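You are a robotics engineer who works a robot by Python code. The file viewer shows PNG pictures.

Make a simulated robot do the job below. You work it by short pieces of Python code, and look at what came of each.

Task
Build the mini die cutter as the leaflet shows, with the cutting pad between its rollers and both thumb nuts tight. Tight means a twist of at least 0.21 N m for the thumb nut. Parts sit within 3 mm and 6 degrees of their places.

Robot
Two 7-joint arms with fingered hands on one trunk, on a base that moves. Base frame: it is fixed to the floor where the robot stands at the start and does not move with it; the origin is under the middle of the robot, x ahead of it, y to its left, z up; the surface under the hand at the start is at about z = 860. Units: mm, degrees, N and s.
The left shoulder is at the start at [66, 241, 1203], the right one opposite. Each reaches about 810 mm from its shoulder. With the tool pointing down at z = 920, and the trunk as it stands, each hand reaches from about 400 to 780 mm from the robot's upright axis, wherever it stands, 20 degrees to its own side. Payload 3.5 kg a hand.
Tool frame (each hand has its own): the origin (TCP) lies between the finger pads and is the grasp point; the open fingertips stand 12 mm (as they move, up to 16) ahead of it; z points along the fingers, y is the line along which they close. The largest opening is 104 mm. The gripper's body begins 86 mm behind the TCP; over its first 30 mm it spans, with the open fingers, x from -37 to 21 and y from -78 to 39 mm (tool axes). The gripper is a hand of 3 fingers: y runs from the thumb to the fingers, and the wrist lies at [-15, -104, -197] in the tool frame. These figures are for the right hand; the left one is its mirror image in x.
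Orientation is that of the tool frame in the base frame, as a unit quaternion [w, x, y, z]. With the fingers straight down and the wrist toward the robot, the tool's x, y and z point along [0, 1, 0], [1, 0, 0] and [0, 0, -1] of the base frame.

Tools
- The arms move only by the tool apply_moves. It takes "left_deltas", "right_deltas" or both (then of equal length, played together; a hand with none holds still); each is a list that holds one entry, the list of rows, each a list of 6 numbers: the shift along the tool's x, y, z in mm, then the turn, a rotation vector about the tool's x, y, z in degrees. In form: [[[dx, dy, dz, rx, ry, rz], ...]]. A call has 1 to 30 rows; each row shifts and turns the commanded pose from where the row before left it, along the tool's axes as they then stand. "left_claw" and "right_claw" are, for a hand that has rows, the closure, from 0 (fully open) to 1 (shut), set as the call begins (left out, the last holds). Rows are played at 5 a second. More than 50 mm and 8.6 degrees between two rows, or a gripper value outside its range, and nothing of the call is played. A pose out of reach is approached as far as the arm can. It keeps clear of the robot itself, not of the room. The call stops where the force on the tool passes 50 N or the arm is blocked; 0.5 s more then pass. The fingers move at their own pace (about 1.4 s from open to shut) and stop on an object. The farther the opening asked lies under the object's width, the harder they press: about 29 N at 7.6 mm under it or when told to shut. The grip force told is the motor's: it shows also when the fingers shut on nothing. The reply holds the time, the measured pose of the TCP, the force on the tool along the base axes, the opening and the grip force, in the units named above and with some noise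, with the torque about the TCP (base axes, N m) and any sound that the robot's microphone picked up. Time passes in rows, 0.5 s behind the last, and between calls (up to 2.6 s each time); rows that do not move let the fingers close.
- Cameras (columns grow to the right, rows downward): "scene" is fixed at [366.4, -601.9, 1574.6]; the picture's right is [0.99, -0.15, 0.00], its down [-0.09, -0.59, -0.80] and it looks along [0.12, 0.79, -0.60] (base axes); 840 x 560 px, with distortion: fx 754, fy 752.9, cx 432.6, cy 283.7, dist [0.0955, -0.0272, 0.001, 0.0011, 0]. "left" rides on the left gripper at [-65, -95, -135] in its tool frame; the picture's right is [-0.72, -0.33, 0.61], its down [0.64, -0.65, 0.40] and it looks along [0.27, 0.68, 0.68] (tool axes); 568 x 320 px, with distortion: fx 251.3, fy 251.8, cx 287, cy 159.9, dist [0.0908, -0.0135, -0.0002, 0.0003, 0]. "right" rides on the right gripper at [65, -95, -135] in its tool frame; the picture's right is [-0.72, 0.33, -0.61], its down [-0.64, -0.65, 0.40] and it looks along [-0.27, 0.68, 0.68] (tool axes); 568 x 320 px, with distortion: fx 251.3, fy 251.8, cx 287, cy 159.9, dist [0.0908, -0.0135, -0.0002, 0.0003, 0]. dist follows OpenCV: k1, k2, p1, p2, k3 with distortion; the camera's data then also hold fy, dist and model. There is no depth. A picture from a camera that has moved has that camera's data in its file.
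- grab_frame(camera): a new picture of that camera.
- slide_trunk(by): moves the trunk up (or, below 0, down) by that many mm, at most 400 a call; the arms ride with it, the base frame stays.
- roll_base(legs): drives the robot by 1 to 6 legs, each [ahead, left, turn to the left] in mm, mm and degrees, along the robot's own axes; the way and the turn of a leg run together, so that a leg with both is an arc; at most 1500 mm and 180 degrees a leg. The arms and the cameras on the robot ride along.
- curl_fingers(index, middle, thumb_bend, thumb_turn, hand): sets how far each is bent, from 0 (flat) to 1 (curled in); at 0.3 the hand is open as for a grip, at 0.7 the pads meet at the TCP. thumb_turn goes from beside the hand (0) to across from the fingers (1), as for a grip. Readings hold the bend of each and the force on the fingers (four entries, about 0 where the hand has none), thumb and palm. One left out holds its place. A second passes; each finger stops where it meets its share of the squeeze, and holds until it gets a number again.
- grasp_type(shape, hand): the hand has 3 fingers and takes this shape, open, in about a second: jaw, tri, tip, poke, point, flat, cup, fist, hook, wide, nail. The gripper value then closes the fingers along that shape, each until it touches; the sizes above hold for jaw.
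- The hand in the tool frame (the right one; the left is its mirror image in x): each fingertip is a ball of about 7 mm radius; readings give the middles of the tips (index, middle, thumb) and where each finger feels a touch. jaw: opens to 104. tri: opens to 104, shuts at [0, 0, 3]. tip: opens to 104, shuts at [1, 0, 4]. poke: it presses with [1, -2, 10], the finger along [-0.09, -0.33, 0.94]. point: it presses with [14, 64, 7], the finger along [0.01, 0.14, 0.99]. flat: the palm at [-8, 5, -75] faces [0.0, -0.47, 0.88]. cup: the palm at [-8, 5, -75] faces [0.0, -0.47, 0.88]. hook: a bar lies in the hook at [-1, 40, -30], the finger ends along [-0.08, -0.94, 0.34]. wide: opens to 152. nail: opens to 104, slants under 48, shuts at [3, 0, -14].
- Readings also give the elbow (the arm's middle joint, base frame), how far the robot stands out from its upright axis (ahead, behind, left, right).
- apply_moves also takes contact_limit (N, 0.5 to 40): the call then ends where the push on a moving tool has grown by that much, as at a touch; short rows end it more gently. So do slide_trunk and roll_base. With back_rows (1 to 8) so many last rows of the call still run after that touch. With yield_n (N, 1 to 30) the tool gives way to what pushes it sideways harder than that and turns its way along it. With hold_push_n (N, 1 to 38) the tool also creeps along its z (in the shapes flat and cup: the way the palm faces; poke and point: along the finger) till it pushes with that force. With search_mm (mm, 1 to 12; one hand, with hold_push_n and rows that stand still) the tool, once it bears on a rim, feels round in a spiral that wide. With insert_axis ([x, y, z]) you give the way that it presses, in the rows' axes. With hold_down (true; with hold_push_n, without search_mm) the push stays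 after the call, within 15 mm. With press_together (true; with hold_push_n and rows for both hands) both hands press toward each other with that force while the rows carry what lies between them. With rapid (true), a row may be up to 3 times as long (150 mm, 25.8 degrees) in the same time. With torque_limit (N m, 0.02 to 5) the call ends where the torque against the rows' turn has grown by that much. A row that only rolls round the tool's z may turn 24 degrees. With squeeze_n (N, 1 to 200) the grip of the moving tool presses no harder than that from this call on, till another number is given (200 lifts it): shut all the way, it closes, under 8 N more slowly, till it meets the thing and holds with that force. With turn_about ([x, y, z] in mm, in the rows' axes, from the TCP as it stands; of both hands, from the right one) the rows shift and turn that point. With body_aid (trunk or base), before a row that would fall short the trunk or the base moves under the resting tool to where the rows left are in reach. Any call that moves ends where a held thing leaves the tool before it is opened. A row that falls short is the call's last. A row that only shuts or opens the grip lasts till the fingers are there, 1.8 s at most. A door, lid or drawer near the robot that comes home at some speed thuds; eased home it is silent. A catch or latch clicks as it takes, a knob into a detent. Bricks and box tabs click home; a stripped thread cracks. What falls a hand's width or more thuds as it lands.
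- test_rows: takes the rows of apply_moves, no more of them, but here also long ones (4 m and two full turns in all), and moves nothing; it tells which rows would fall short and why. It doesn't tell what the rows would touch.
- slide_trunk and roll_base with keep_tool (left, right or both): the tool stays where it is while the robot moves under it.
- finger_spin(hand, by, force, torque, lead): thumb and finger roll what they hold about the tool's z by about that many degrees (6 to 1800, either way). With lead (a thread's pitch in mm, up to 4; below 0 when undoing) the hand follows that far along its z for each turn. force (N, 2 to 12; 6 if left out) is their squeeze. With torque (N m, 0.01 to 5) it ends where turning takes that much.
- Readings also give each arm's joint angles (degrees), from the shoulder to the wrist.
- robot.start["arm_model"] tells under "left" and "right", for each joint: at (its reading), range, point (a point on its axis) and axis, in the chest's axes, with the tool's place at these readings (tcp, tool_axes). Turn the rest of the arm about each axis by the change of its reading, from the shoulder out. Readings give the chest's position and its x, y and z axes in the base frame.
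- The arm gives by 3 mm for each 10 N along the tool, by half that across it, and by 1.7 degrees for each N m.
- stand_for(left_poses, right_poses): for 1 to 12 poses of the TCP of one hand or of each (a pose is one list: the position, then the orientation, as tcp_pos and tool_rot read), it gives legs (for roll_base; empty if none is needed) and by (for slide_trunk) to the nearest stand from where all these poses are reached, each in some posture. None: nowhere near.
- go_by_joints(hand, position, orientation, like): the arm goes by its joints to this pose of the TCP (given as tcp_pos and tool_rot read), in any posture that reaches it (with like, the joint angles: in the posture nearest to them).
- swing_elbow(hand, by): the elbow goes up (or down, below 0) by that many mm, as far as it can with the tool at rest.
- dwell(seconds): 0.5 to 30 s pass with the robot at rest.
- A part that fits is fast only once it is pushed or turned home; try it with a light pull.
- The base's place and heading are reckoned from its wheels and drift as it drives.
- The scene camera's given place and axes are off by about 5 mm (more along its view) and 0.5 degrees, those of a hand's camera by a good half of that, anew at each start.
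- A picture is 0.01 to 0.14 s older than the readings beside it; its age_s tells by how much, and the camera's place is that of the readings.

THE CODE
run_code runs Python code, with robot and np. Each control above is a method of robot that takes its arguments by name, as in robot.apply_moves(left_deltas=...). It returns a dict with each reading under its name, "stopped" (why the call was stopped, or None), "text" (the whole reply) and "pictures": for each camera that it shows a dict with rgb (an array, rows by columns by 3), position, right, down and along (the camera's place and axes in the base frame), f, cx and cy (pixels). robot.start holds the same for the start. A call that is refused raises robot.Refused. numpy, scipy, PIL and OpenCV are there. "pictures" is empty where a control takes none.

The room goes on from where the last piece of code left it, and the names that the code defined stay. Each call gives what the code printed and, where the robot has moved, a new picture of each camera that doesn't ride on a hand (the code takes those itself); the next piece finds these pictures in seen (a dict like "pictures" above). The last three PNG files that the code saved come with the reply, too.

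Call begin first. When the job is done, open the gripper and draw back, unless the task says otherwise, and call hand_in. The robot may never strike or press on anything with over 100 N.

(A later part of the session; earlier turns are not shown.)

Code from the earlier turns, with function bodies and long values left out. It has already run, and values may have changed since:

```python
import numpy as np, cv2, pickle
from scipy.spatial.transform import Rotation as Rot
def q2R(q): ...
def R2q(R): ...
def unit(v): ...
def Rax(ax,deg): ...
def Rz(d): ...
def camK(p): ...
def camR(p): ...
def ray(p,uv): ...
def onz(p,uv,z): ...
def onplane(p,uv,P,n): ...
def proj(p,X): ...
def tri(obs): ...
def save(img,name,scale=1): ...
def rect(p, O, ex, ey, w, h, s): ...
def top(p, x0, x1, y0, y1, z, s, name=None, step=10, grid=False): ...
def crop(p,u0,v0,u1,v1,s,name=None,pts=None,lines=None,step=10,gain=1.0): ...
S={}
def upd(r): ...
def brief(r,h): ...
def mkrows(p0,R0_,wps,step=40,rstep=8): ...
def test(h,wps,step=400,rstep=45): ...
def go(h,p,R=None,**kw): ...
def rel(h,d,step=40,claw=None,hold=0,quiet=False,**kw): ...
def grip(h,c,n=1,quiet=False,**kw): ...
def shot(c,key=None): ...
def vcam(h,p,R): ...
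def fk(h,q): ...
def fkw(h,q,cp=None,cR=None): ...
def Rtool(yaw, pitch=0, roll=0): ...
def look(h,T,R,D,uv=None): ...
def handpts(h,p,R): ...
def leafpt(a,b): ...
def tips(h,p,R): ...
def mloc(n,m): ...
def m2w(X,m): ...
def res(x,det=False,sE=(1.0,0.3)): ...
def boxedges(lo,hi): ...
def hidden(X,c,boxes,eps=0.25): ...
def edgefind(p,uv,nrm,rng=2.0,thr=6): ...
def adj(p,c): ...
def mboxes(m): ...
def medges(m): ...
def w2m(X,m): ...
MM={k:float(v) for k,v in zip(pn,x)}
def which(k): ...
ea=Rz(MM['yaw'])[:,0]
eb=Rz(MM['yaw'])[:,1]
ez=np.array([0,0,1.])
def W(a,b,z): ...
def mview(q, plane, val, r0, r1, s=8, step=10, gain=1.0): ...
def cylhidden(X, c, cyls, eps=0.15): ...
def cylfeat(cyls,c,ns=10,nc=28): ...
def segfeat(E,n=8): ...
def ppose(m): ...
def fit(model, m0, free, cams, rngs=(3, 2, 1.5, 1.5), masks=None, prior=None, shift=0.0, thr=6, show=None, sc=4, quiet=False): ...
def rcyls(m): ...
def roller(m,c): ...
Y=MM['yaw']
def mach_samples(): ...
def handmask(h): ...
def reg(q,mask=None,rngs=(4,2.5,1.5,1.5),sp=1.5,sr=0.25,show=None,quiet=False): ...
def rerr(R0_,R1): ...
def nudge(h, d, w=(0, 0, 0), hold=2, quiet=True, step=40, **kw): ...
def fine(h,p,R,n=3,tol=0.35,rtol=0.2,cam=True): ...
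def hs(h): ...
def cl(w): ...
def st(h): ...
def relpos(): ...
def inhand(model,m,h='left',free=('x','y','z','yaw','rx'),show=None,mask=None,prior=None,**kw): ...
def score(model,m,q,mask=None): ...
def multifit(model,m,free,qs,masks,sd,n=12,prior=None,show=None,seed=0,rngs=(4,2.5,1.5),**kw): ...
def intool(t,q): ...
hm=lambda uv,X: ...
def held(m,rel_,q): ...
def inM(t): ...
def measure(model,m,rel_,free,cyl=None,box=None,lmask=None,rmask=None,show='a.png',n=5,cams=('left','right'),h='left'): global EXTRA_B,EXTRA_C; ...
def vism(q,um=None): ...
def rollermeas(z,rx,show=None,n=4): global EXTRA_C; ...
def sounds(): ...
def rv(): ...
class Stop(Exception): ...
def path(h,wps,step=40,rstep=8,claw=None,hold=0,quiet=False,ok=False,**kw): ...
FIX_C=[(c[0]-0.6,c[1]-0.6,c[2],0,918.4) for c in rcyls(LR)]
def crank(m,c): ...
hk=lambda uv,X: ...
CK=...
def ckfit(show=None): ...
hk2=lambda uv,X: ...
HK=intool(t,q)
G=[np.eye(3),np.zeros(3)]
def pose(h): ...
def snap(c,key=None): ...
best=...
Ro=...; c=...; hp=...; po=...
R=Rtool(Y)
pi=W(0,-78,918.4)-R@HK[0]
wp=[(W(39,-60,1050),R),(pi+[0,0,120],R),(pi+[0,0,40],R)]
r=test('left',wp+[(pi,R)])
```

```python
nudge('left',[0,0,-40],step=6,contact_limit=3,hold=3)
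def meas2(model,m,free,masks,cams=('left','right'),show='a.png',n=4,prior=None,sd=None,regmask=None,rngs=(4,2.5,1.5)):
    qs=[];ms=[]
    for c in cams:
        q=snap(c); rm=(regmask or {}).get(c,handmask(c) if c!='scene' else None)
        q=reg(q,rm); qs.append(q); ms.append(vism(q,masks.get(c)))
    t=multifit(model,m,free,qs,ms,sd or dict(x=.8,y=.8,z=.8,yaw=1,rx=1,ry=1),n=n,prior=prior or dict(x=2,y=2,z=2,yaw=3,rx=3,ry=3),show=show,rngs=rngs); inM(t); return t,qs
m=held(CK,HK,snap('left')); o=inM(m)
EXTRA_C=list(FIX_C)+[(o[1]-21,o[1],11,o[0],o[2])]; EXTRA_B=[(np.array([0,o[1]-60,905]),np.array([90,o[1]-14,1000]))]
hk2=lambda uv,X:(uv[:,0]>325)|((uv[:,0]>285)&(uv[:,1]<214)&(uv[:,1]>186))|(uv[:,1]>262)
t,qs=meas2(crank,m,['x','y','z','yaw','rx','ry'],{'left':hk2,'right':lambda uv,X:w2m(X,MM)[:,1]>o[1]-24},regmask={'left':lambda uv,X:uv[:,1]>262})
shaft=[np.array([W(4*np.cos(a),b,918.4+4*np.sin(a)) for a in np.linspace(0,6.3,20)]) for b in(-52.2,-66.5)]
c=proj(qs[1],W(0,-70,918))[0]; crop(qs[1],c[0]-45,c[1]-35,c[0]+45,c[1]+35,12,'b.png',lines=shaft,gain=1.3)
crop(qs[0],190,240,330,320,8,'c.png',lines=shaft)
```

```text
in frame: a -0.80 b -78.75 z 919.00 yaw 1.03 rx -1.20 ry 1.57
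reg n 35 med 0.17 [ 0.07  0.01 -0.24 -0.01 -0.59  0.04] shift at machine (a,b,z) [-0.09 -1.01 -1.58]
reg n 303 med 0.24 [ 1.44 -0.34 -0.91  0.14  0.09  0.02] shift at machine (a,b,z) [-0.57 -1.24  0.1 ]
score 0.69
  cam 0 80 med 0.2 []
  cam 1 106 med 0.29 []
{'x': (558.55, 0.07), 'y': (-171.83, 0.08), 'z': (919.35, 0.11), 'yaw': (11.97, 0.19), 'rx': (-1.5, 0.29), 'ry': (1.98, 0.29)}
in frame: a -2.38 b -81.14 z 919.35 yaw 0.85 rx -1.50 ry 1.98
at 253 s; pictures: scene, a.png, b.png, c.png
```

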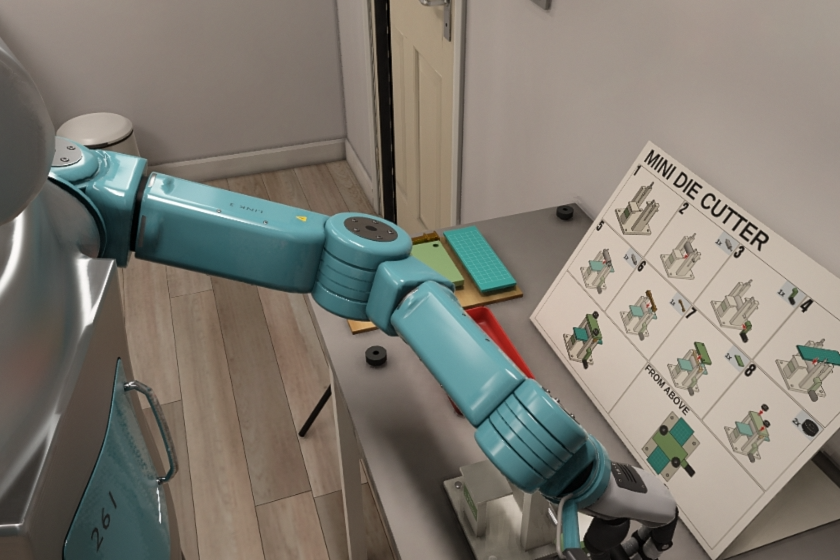

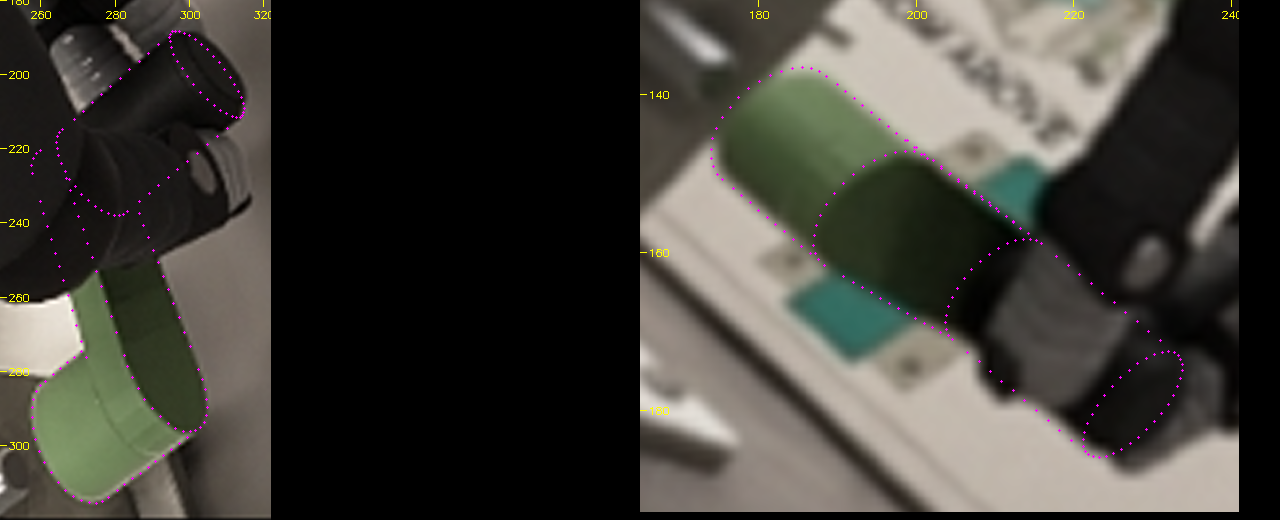

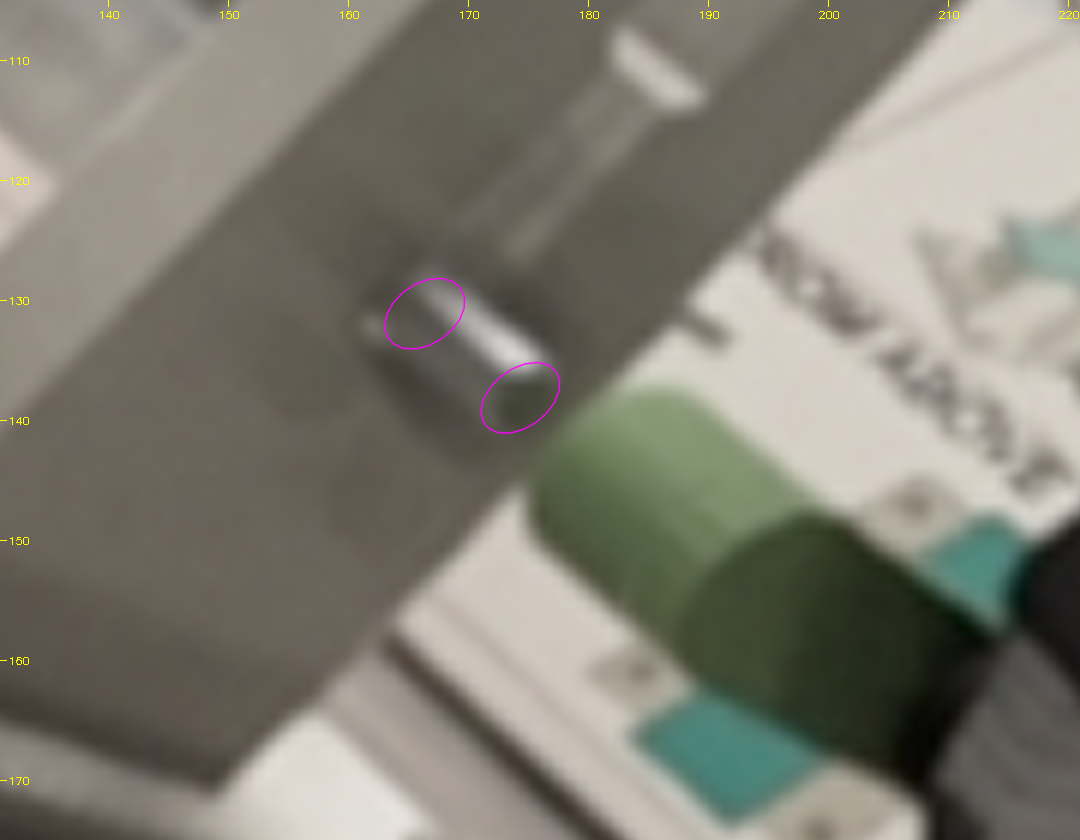

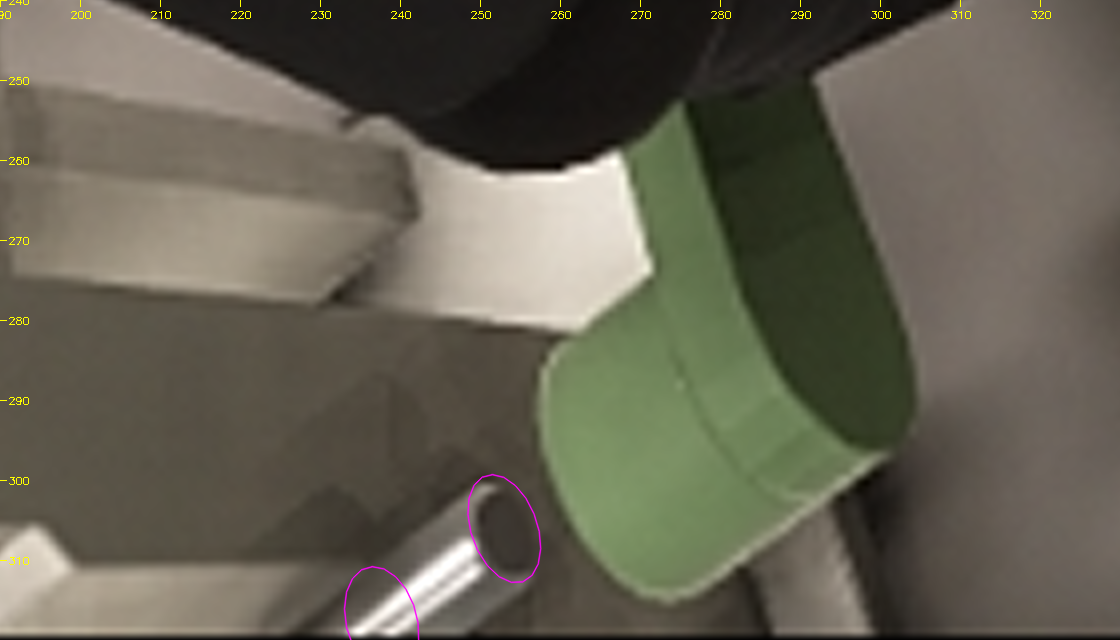

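```python
def about(h,pt,d,w,**kw):
    # shift a point of the held thing by d and turn about it by w (world, deg)
    p,R=pose(h); Rw=Rot.from_rotvec(np.radians(np.array(w,float))).as_matrix(); return nudge(h,np.array(d)+(Rw-np.eye(3))@(p-np.array(pt)),w,**kw)
hubp=ppose(t)[0]
about('left',hubp,W(0,-70,918.4)-hubp,1.5*ea+[0,0,-0.85],step=2,hold=3,contact_limit=2.5)
m=dict(t); m['x'],m['y'],m['z']=W(0,-70,918.4); m['yaw']=Y; m['rx']=0; o=inM(m)
EXTRA_C=list(FIX_C)+[(o[1]-21,o[1],11,o[0],o[2])]; EXTRA_B=[(np.array([0,o[1]-60,905]),np.array([90,o[1]-14,1000]))]
t,qs=meas2(crank,m,['x','y','z','yaw','rx','ry'],{'left':hk2,'right':lambda uv,X:w2m(X,MM)[:,1]>o[1]-24},regmask={'left':lambda uv,X:(uv[:,1]>262)&(uv[:,0]<255)|(uv[:,0]>305)})
c=proj(qs[1],W(0,-70,918))[0]; crop(qs[1],c[0]-45,c[1]-35,c[0]+45,c[1]+35,12,'b.png',lines=shaft,gain=1.3)
crop(qs[0],190,240,330,320,8,'c.png',lines=shaft)
```

```text
in frame: a -0.00 b -70.00 z 918.40 yaw 0.00 rx 0.00 ry 1.98
reg n 29 med 0.16 [ 1.51 -1.63 -1.85 -0.01 -0.09  0.05] shift at machine (a,b,z) [-0.78 -2.78  0.62]
reg n 304 med 0.24 [ 1.55 -0.42 -0.81  0.15  0.11  0.04] shift at machine (a,b,z) [-0.52 -1.2   0.08]
score 0.63
  cam 0 79 med 0.45 []
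  cam 1 106 med 0.24 []
{'x': (557.78, 0.09), 'y': (-160.84, 0.09), 'z': (919.03, 0.11), 'yaw': (11.05, 0.23), 'rx': (-0.16, 0.34), 'ry': (1.27, 0.29)}
in frame: a -1.02 b -70.21 z 919.03 yaw -0.07 rx -0.16 ry 1.27
at 255 s; pictures: scene, a.png, b.png, c.png
```

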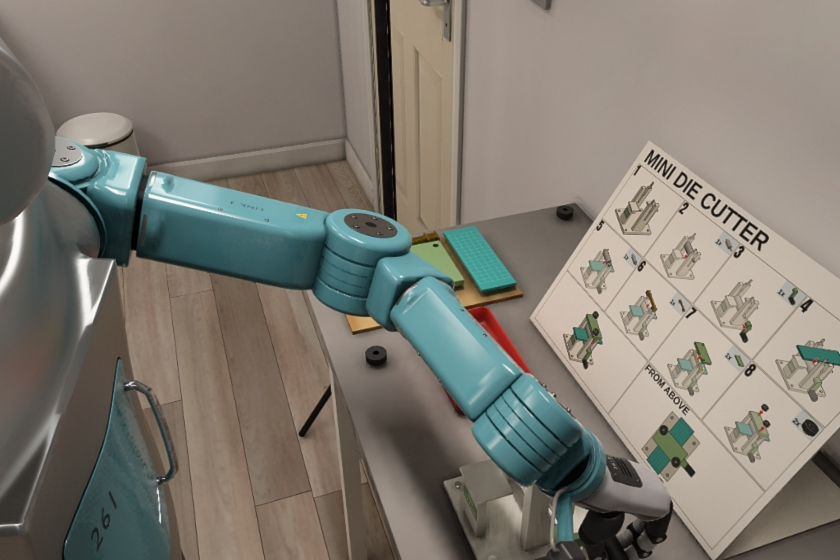

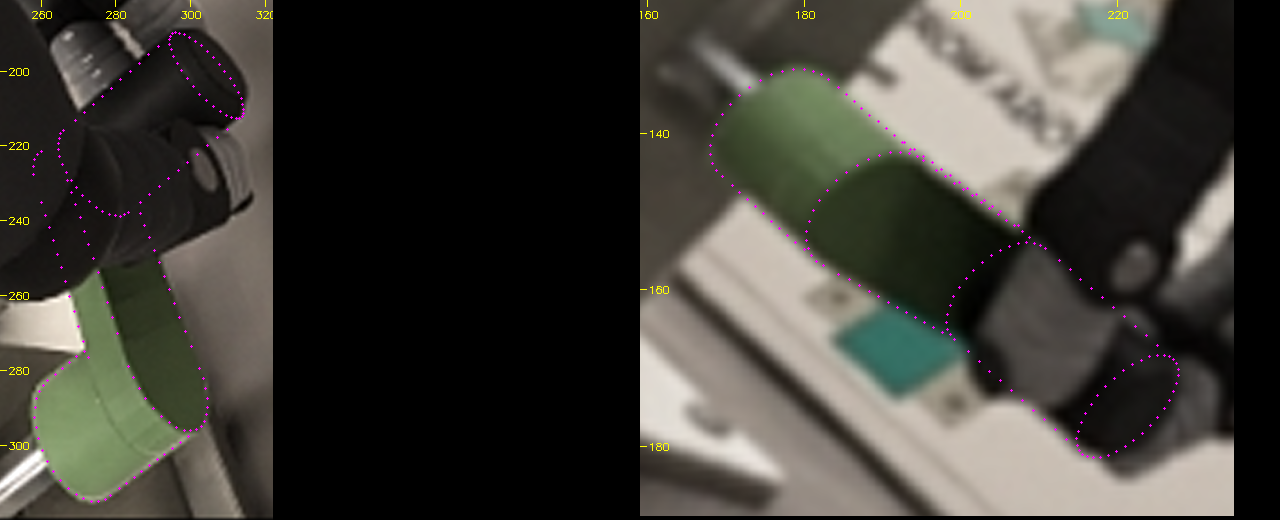

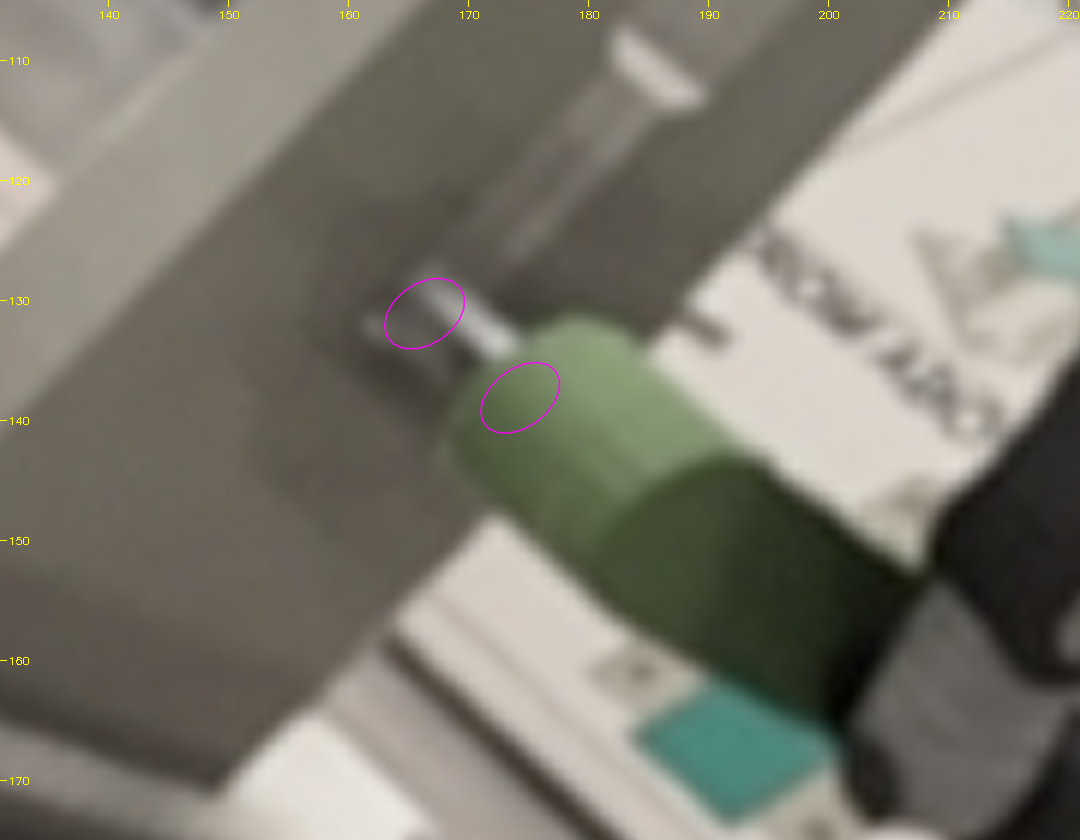

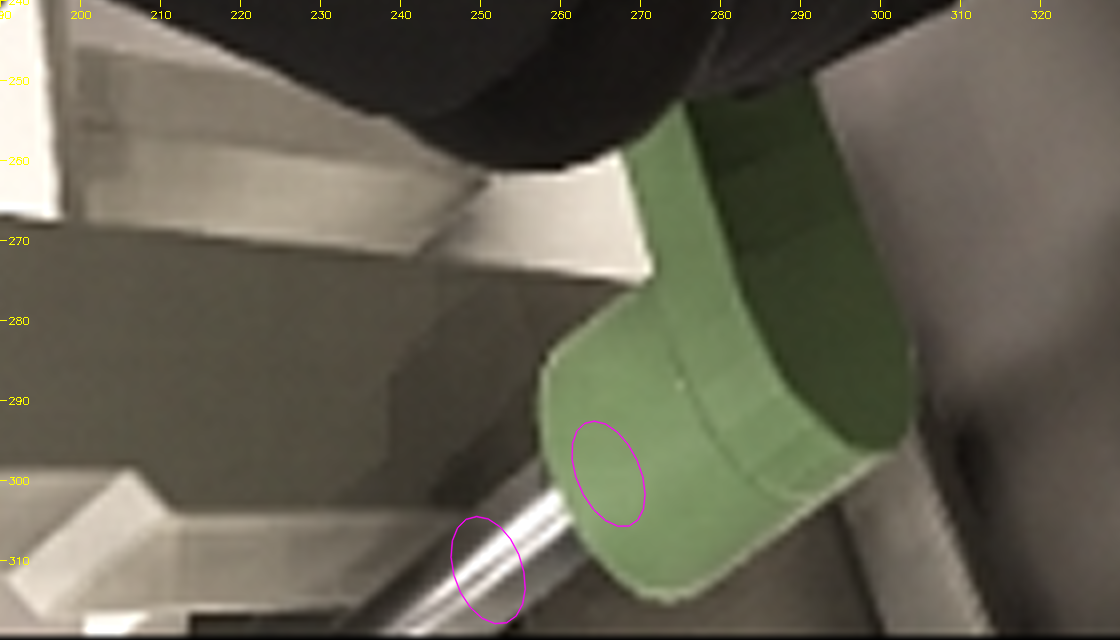

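```python
nudge('left',0.9*ea-0.6*ez)
r=nudge('left',12*eb,step=0.5,contact_limit=3,hold=0,quiet=False); upd(robot.dwell(seconds=0.8)); hs('left')
def ckm(show='a.png',db=0,n=4):
    global EXTRA_C,EXTRA_B
    m=held(CK,HK,snap('left')); o=inM(m)
    m['x'],m['y'],m['z']=W(0,o[1]-2.0+db,918.6); m['yaw']=Y; m['rx']=0
    EXTRA_C=list(FIX_C)+[(o[1]-23,o[1]-2,11,0,918.4)]; EXTRA_B=[(np.array([0,o[1]-60,905]),np.array([90,o[1]-14,1000]))]
    return meas2(crank,m,['x','y','z','yaw','rx','ry'],{'left':hk2,'right':lambda uv,X:w2m(X,MM)[:,1]>o[1]-26},regmask={'left':lambda uv,X:(uv[:,1]>262)&(uv[:,0]<255)|(uv[:,0]>305)},show=show,n=n)
t,qs=ckm()
crop(qs[0],190,240,330,320,8,'c.png',lines=shaft)
```

```text
left t 260.5 stop: None pos [ 603.1 -178.4  920. ] y [0.985, 0.175, -0.002] z [-0.006, 0.021, -1.0] F [-0.1, 0.8, -0.2] T [0.04, -0.04, 0.01] open 15.2 gf 14.7
   > left joints allow a turn about the tool's z of: [110.0, -50.0]
  tips [[-6.6, 12.7, 4.0], [10.7, 12.7, 2.5], [-0.9, -16.2, 3.2]] ff [8.6, 4.3, 0.0, 0.1, 13.2, 0.1] open 15.2 gf 15.0 F [-0.4, -1.0, 0.2] T [0.03, -0.03, 0.01] q [79.1, 3.5, -81.0, 76.6, 34.0, -88.1, 80.4]
in frame: a 1.18 b -56.24 z 917.66 yaw 0.02 rx 0.03 ry 1.58
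reg n 48 med 0.24 [ 1.03  0.    0.25 -0.16  0.11 -0.03] shift at machine (a,b,z) [ 0.31 -0.68 -0.53]
reg n 290 med 0.26 [ 1.79 -0.62 -0.55  0.18  0.19  0.04] shift at machine (a,b,z) [-0.45 -1.   -0.03]
score 0.64
  cam 0 86 med 0.22 []
  cam 1 92 med 0.25 []
{'x': (556.39, 0.08), 'y': (-149.56, 0.09), 'z': (918.91, 0.12), 'yaw': (11.28, 0.21), 'rx': (0.52, 0.31), 'ry': (1.34, 0.3)}
in frame: a -0.20 b -58.87 z 918.91 yaw 0.17 rx 0.52 ry 1.34
at 261 s; pictures: scene, a.png, c.png
```

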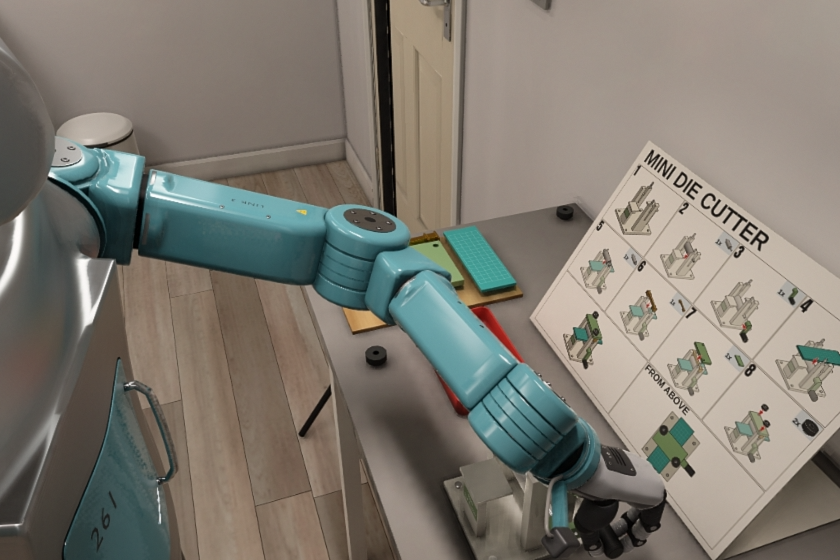

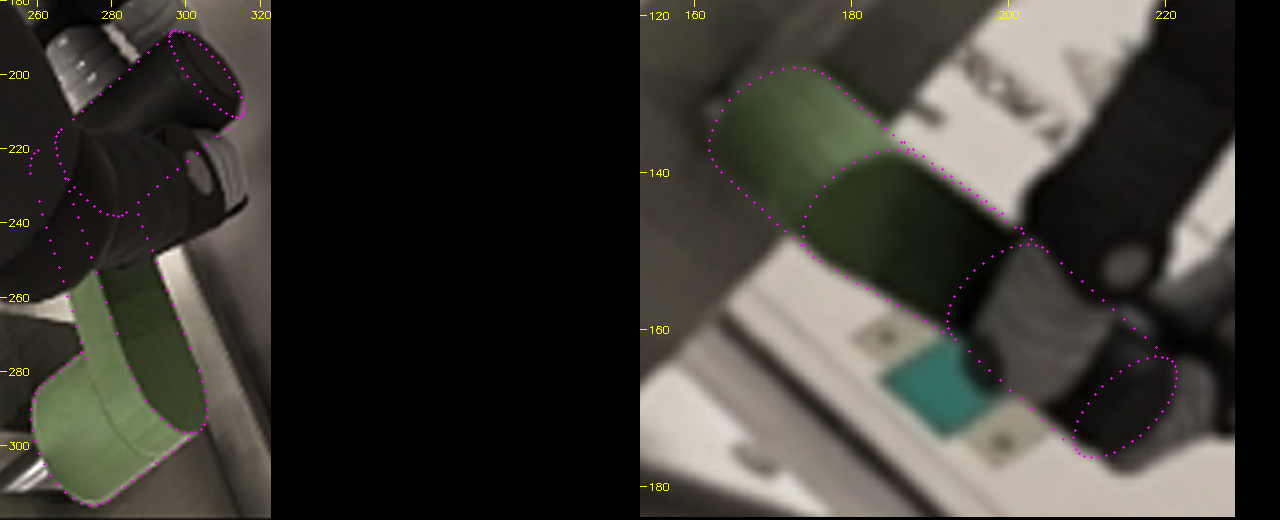

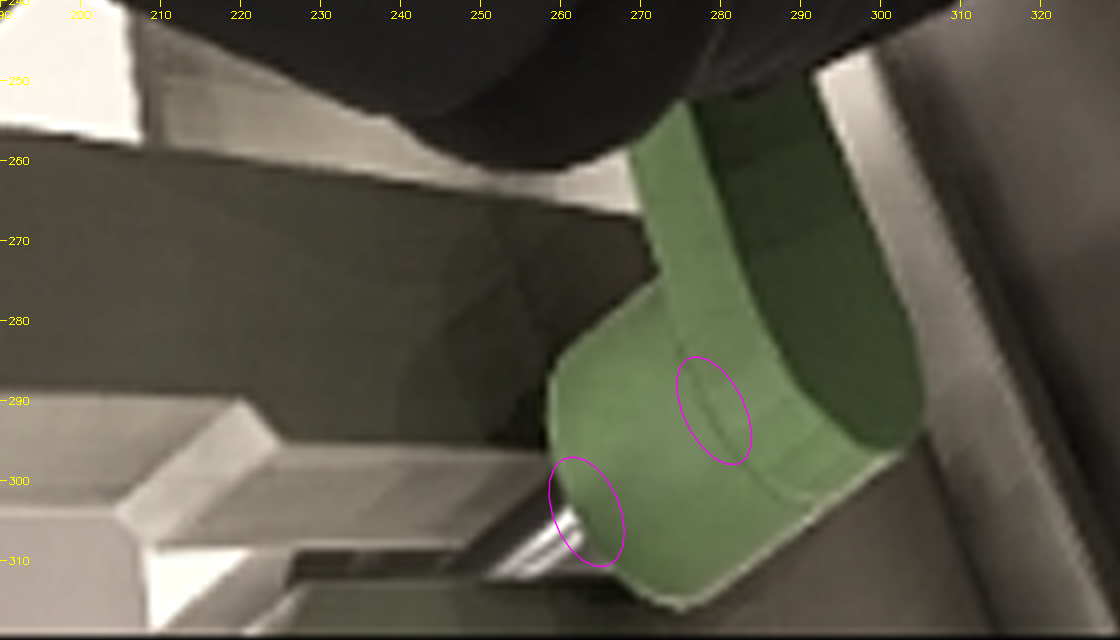

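```python
r=nudge('left',9*eb,step=0.5,contact_limit=5,hold=0,quiet=False); upd(robot.dwell(seconds=0.8)); hs('left'); print(sounds())
t,qs=ckm(db=-1)
crop(qs[0],190,240,330,320,8,'c.png',lines=shaft)
```

```text
left t 265.3 stop: None pos [ 602.2 -171.4  920.8] y [0.985, 0.173, -0.003] z [-0.006, 0.018, -1.0] F [1.1, -4.3, 0.5] T [0.01, -0.03, 0.05] open 15.2 gf 14.9
   > left joints allow a turn about the tool's z of: [110.0, -50.0]
   > heard: snap
  tips [[-6.6, 12.7, 4.0], [11.2, 14.3, 2.8], [-1.5, -15.0, 3.3]] ff [9.4, 4.3, 0.0, 0.1, 12.3, 0.0] open 15.2 gf 15.1 F [2.4, -4.5, -0.6] T [-0.01, -0.01, 0.03] q [80.0, 5.1, -82.3, 78.6, 35.1, -88.1, 81.3]
[]
in frame: a 2.38 b -49.34 z 918.78 yaw -0.15 rx 0.18 ry 1.43
reg n 46 med 0.32 [-0.11 -0.11 -0.22 -0.01  0.01  0.49] shift at machine (a,b,z) [-0.72 -0.25 -0.49]
reg n 282 med 0.26 [ 1.62 -0.61 -0.56  0.19  0.17  0.02] shift at machine (a,b,z) [-0.41 -0.97 -0.04]
score 0.58
  cam 0 81 med 0.41 []
  cam 1 86 med 0.3 []
{'x': (556.0, 0.09), 'y': (-143.23, 0.1), 'z': (918.57, 0.13), 'yaw': (11.5, 0.21), 'rx': (-1.87, 0.35), 'ry': (1.84, 0.31)}
in frame: a 0.63 b -52.58 z 918.57 yaw 0.38 rx -1.87 ry 1.84
at 266 s; pictures: scene, a.png, c.png
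```

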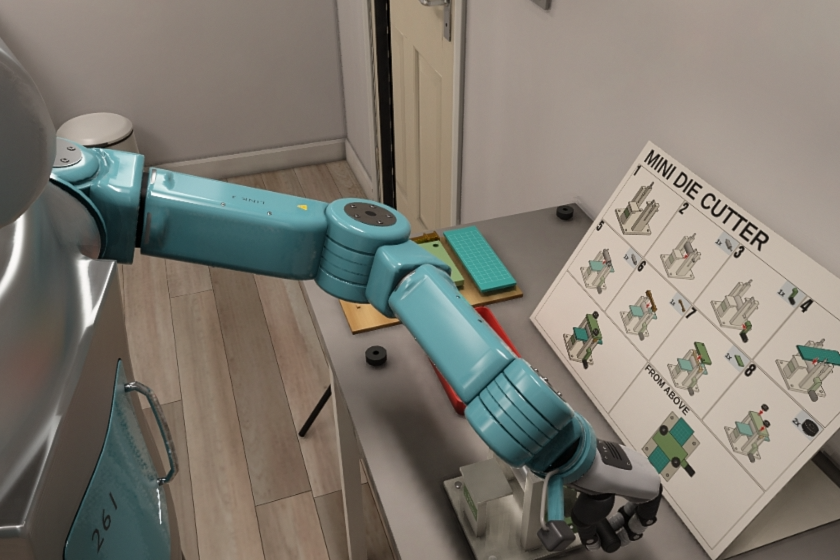

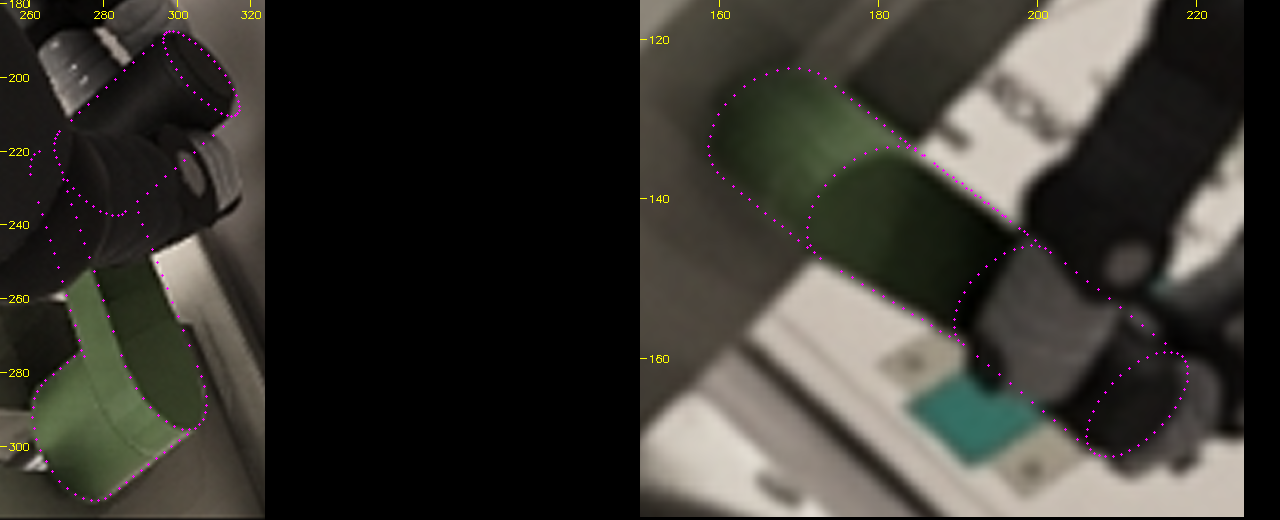

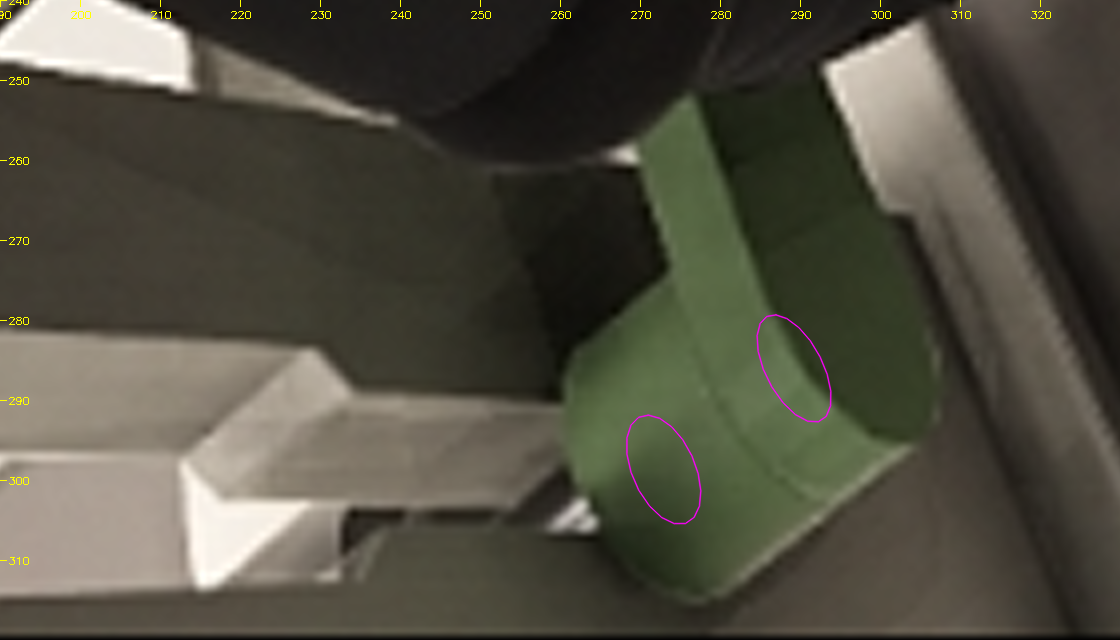

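```python
nudge('left',-1.5*eb,step=0.5); upd(robot.dwell(seconds=0.8)); hs('left')
for i in range(3):
    r=nudge('left',-1.2*eb,step=0.4,hold=1); upd(robot.dwell(seconds=0.8)); F=np.array(S['left_ft_force']); print(F@ea,F@eb,F[2],sounds())
    if F@eb>2.5: break
t,qs=ckm(db=2)
```

```text
tips [[-6.6, 12.7, 4.0], [11.2, 14.3, 2.8], [-1.5, -15.0, 3.3]] ff [9.1, 4.2, 0.0, 0.0, 12.8, 0.0] open 15.2 gf 15.3 F [1.2, -3.8, -1.3] T [0.02, -0.02, 0.02] q [80.0, 4.9, -82.2, 78.4, 35.1, -88.1, 81.2]
0.499187444472605 -2.6459047404018365 -1.3 []
-0.2506644093774374 -1.27560470125798 -0.9 []
-0.9812343855830615 0.1928187764441826 -0.7 []
in frame: a 2.37 b -51.52 z 918.62 yaw 0.07 rx 0.47 ry 1.34
reg n 50 med 0.16 [ 1.79  0.65 -0.1  -0.09  0.03 -0.03] shift at machine (a,b,z) [-0.8  -0.9  -1.21]
reg n 282 med 0.26 [ 1.76 -0.69 -0.57  0.18  0.18  0.06] shift at machine (a,b,z) [-0.44 -0.99  0.  ]
score 0.62
  cam 0 82 med 0.27 []
  cam 1 91 med 0.28 []
{'x': (555.75, 0.08), 'y': (-145.16, 0.1), 'z': (918.95, 0.12), 'yaw': (11.02, 0.2), 'rx': (-0.64, 0.34), 'ry': (1.83, 0.3)}
in frame: a 0.01 b -54.43 z 918.95 yaw -0.10 rx -0.64 ry 1.83
at 274 s; pictures: scene, a.png
```

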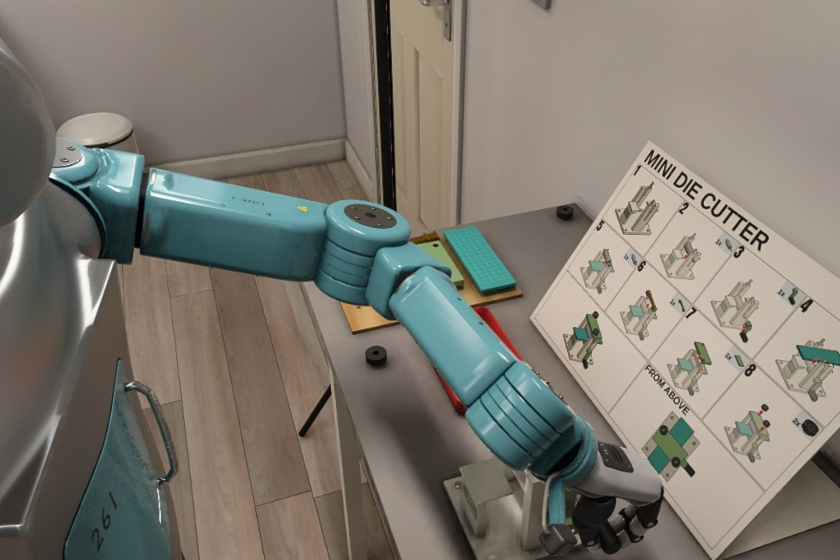

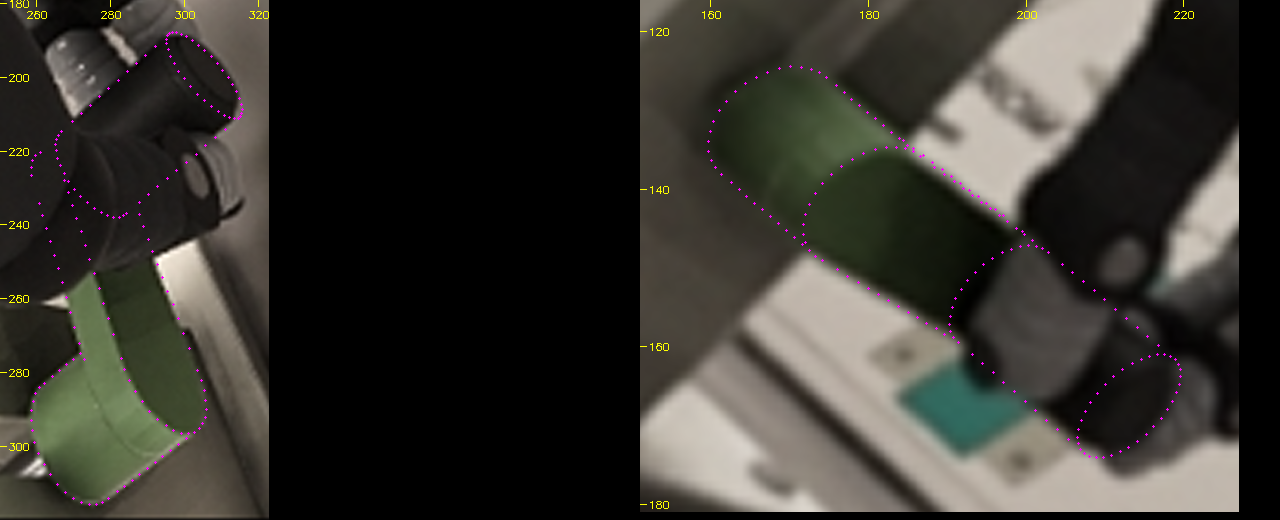

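```python
for i in range(4):
    r=nudge('left',-1.0*eb,step=0.4,hold=1); s_=sounds(); upd(robot.dwell(seconds=1.0)); F=np.array(S['left_ft_force']); print(F@ea,F@eb,F[2],s_,sounds())
    if F@eb>2.3: break
t,qs=ckm(db=2)
```

```text
-2.298830942802308 1.2670344495769057 0.0 [] []
-0.005142151008644541 1.529697211307847 0.8 [] []
-1.3664446145253717 3.937363218631805 0.0 [] []
in frame: a 2.22 b -53.19 z 917.75 yaw 0.11 rx 0.46 ry 1.50
reg n 51 med 0.23 [-0.01 -0.43 -1.7  -0.04 -0.24  0.09] shift at machine (a,b,z) [-0.87 -1.16  0.57]
reg n 284 med 0.26 [ 1.82 -0.95 -0.59  0.23  0.19  0.06] shift at machine (a,b,z) [-0.39 -1.    0.  ]
score 0.6
  cam 0 73 med 0.36 []
  cam 1 90 med 0.24 []
{'x': (555.83, 0.09), 'y': (-145.45, 0.1), 'z': (918.94, 0.12), 'yaw': (12.3, 0.23), 'rx': (-0.3, 0.33), 'ry': (2.35, 0.29)}
in frame: a 0.04 b -54.73 z 918.94 yaw 1.18 rx -0.30 ry 2.35
at 280 s; pictures: scene, a.png
```

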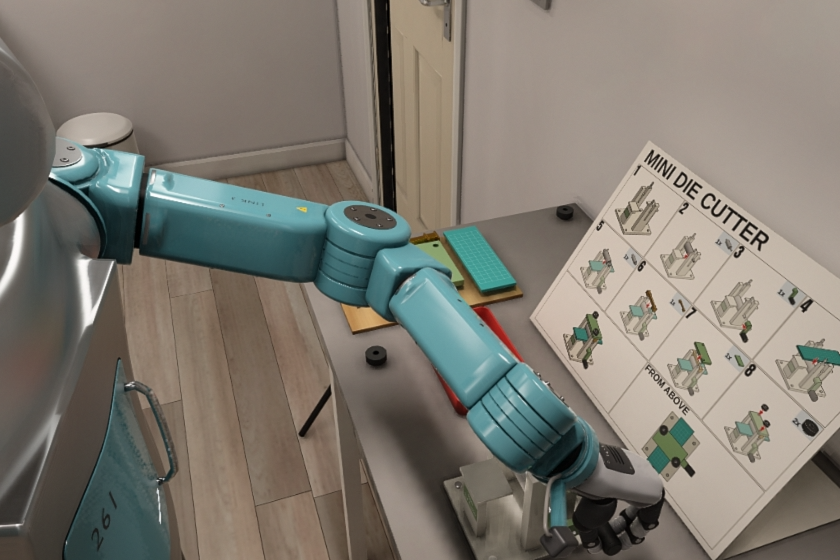

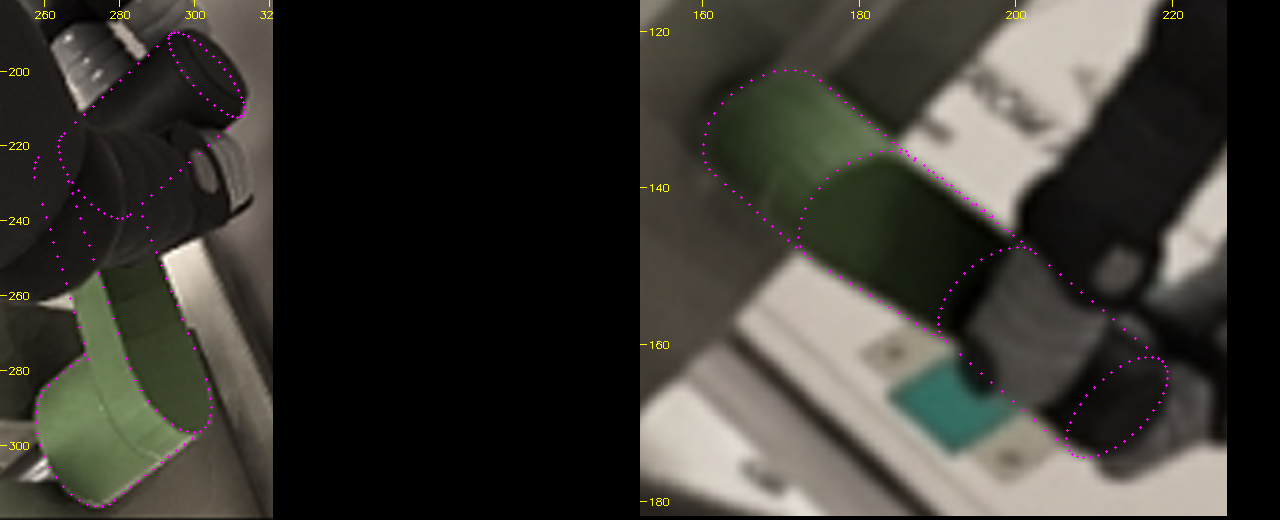

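```python
nudge('left',4.3*eb,step=0.7); upd(robot.dwell(seconds=0.6)); hs('left')
p,R=pose('left'); ax=W(0,0,918.4)
def arc(th): 
    Rw=Rax(eb,th); return (ax+Rw@(p-ax),Rw@R)
wp=[arc(a) for a in range(5,31,5)]; print(w2m(wp[-1][0],MM))
r=test('left',wp)
if 'every row' in r['text']:
    r=path('left',wp,rstep=2.6,contact_limit=5,hold=2); hs('left')
save(snap('right')['rgb'],'a.png',2)
```

```text
tips [[-6.6, 12.7, 4.0], [12.1, 13.4, 2.8], [-0.4, -15.1, 2.8]] ff [9.5, 3.5, 0.1, 0.1, 12.5, 0.0] open 15.6 gf 15.1 F [0.9, -0.9, 0.3] T [-0.01, -0.04, 0.02] q [79.9, 4.4, -82.2, 77.9, 34.9, -88.3, 81.2]
[ 35.51 -92.22 900.67]
every row is in reach
left fingertips at the last pose, as now bent (base frame): [[609.0, -178.0, 890.0], [608.0, -160.0, 890.0], [585.0, -176.0, 905.0]]
left t 285.1 stop: None pos [ 598.5 -172.7  901.7] y [0.85, 0.151, -0.504] z [-0.5, -0.069, -0.863] F [-1.2, -1.0, 0.6] T [-0.02, -0.03, 0.01] open 15.7 gf 15.2
   > left joints allow a turn about the tool's z of: [60.0, -10.0]
  tips [[-6.6, 12.7, 4.0], [12.1, 13.4, 2.8], [0.3, -15.9, 2.4]] ff [8.9, 3.2, 0.1, 0.0, 13.5, 0.1] open 15.7 gf 15.2 F [-1.2, -1.0, 0.6] T [-0.02, -0.03, 0.01] q [85.2, -7.7, -79.2, 36.7, 66.8, -84.3, 53.6]
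at 285 s; pictures: scene, a.png
```

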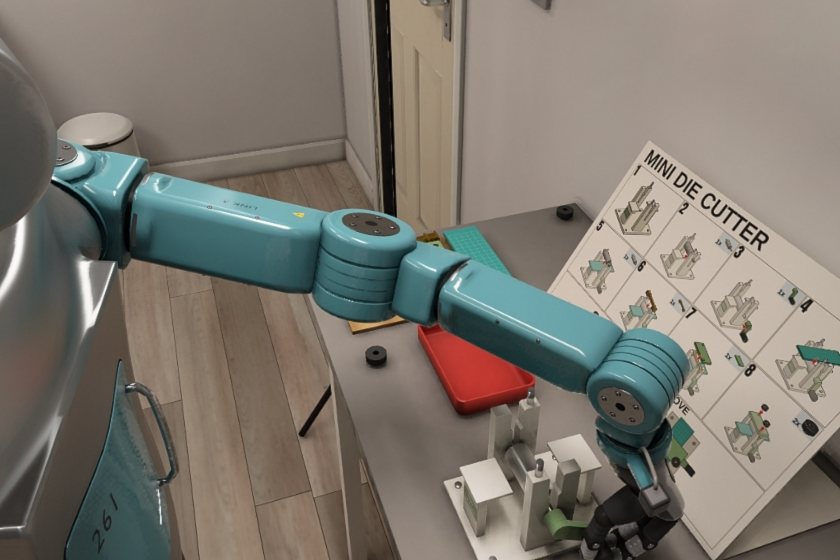

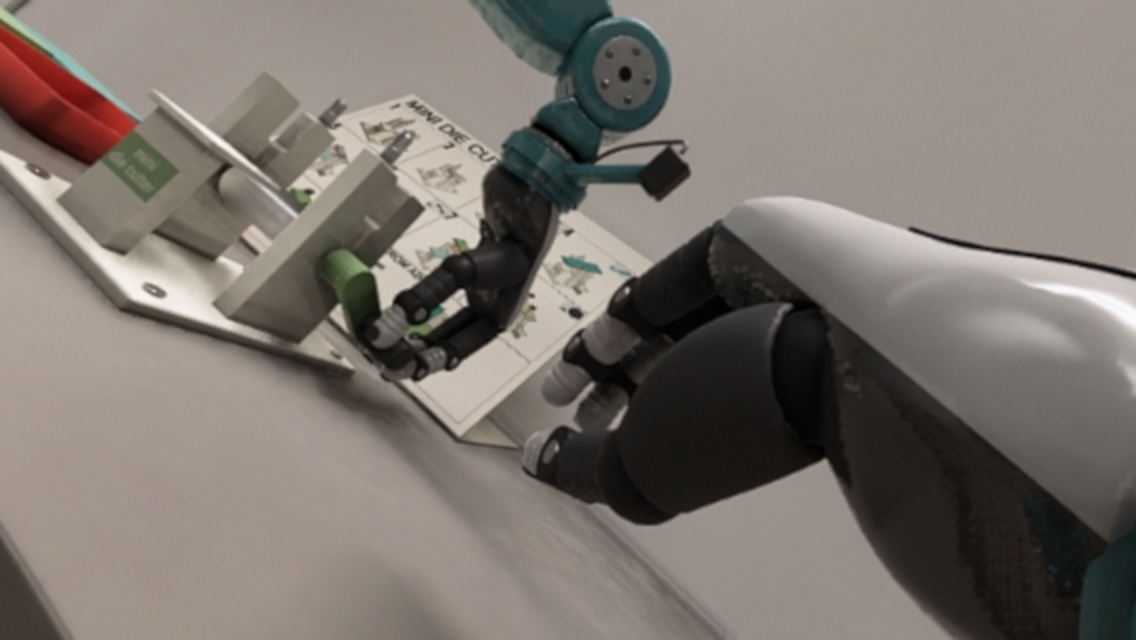

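```python
grip('left',cl(32),n=1); upd(robot.dwell(seconds=3)); hs('left'); print(sounds())
q=snap('right'); save(q['rgb'],'a.png',2)
save(mview(reg(q,handmask('right')),'b',-74.5,(-60,80),(855,960),7,10,1.3),'b.png')
```

```text
left t 286.5 stop: None pos [ 598.9 -172.4  901.6] y [0.85, 0.151, -0.504] z [-0.5, -0.069, -0.863] F [-0.3, 0.5, 0.9] T [0.01, 0.0, 0.0] open 31.9 gf 0.0
   > left joints allow a turn about the tool's z of: [60.0, -10.0]
  tips [[-6.4, 23.6, 4.1], [10.9, 22.7, 3.7], [-0.3, -23.4, 2.4]] ff [0.1, 0.1, 0.0, 0.1, 0.0, 0.1] open 31.9 gf 0.1 F [0.3, -0.4, -0.6] T [-0.01, 0.0, 0.02] q [85.2, -7.7, -79.1, 36.7, 66.7, -84.3, 53.5]
[]
reg n 275 med 0.27 [ 2.02 -1.08 -0.91  0.23  0.18  0.13] shift at machine (a,b,z) [-0.64 -1.21 -0.03]
at 289 s; pictures: scene, a.png, b.png
```

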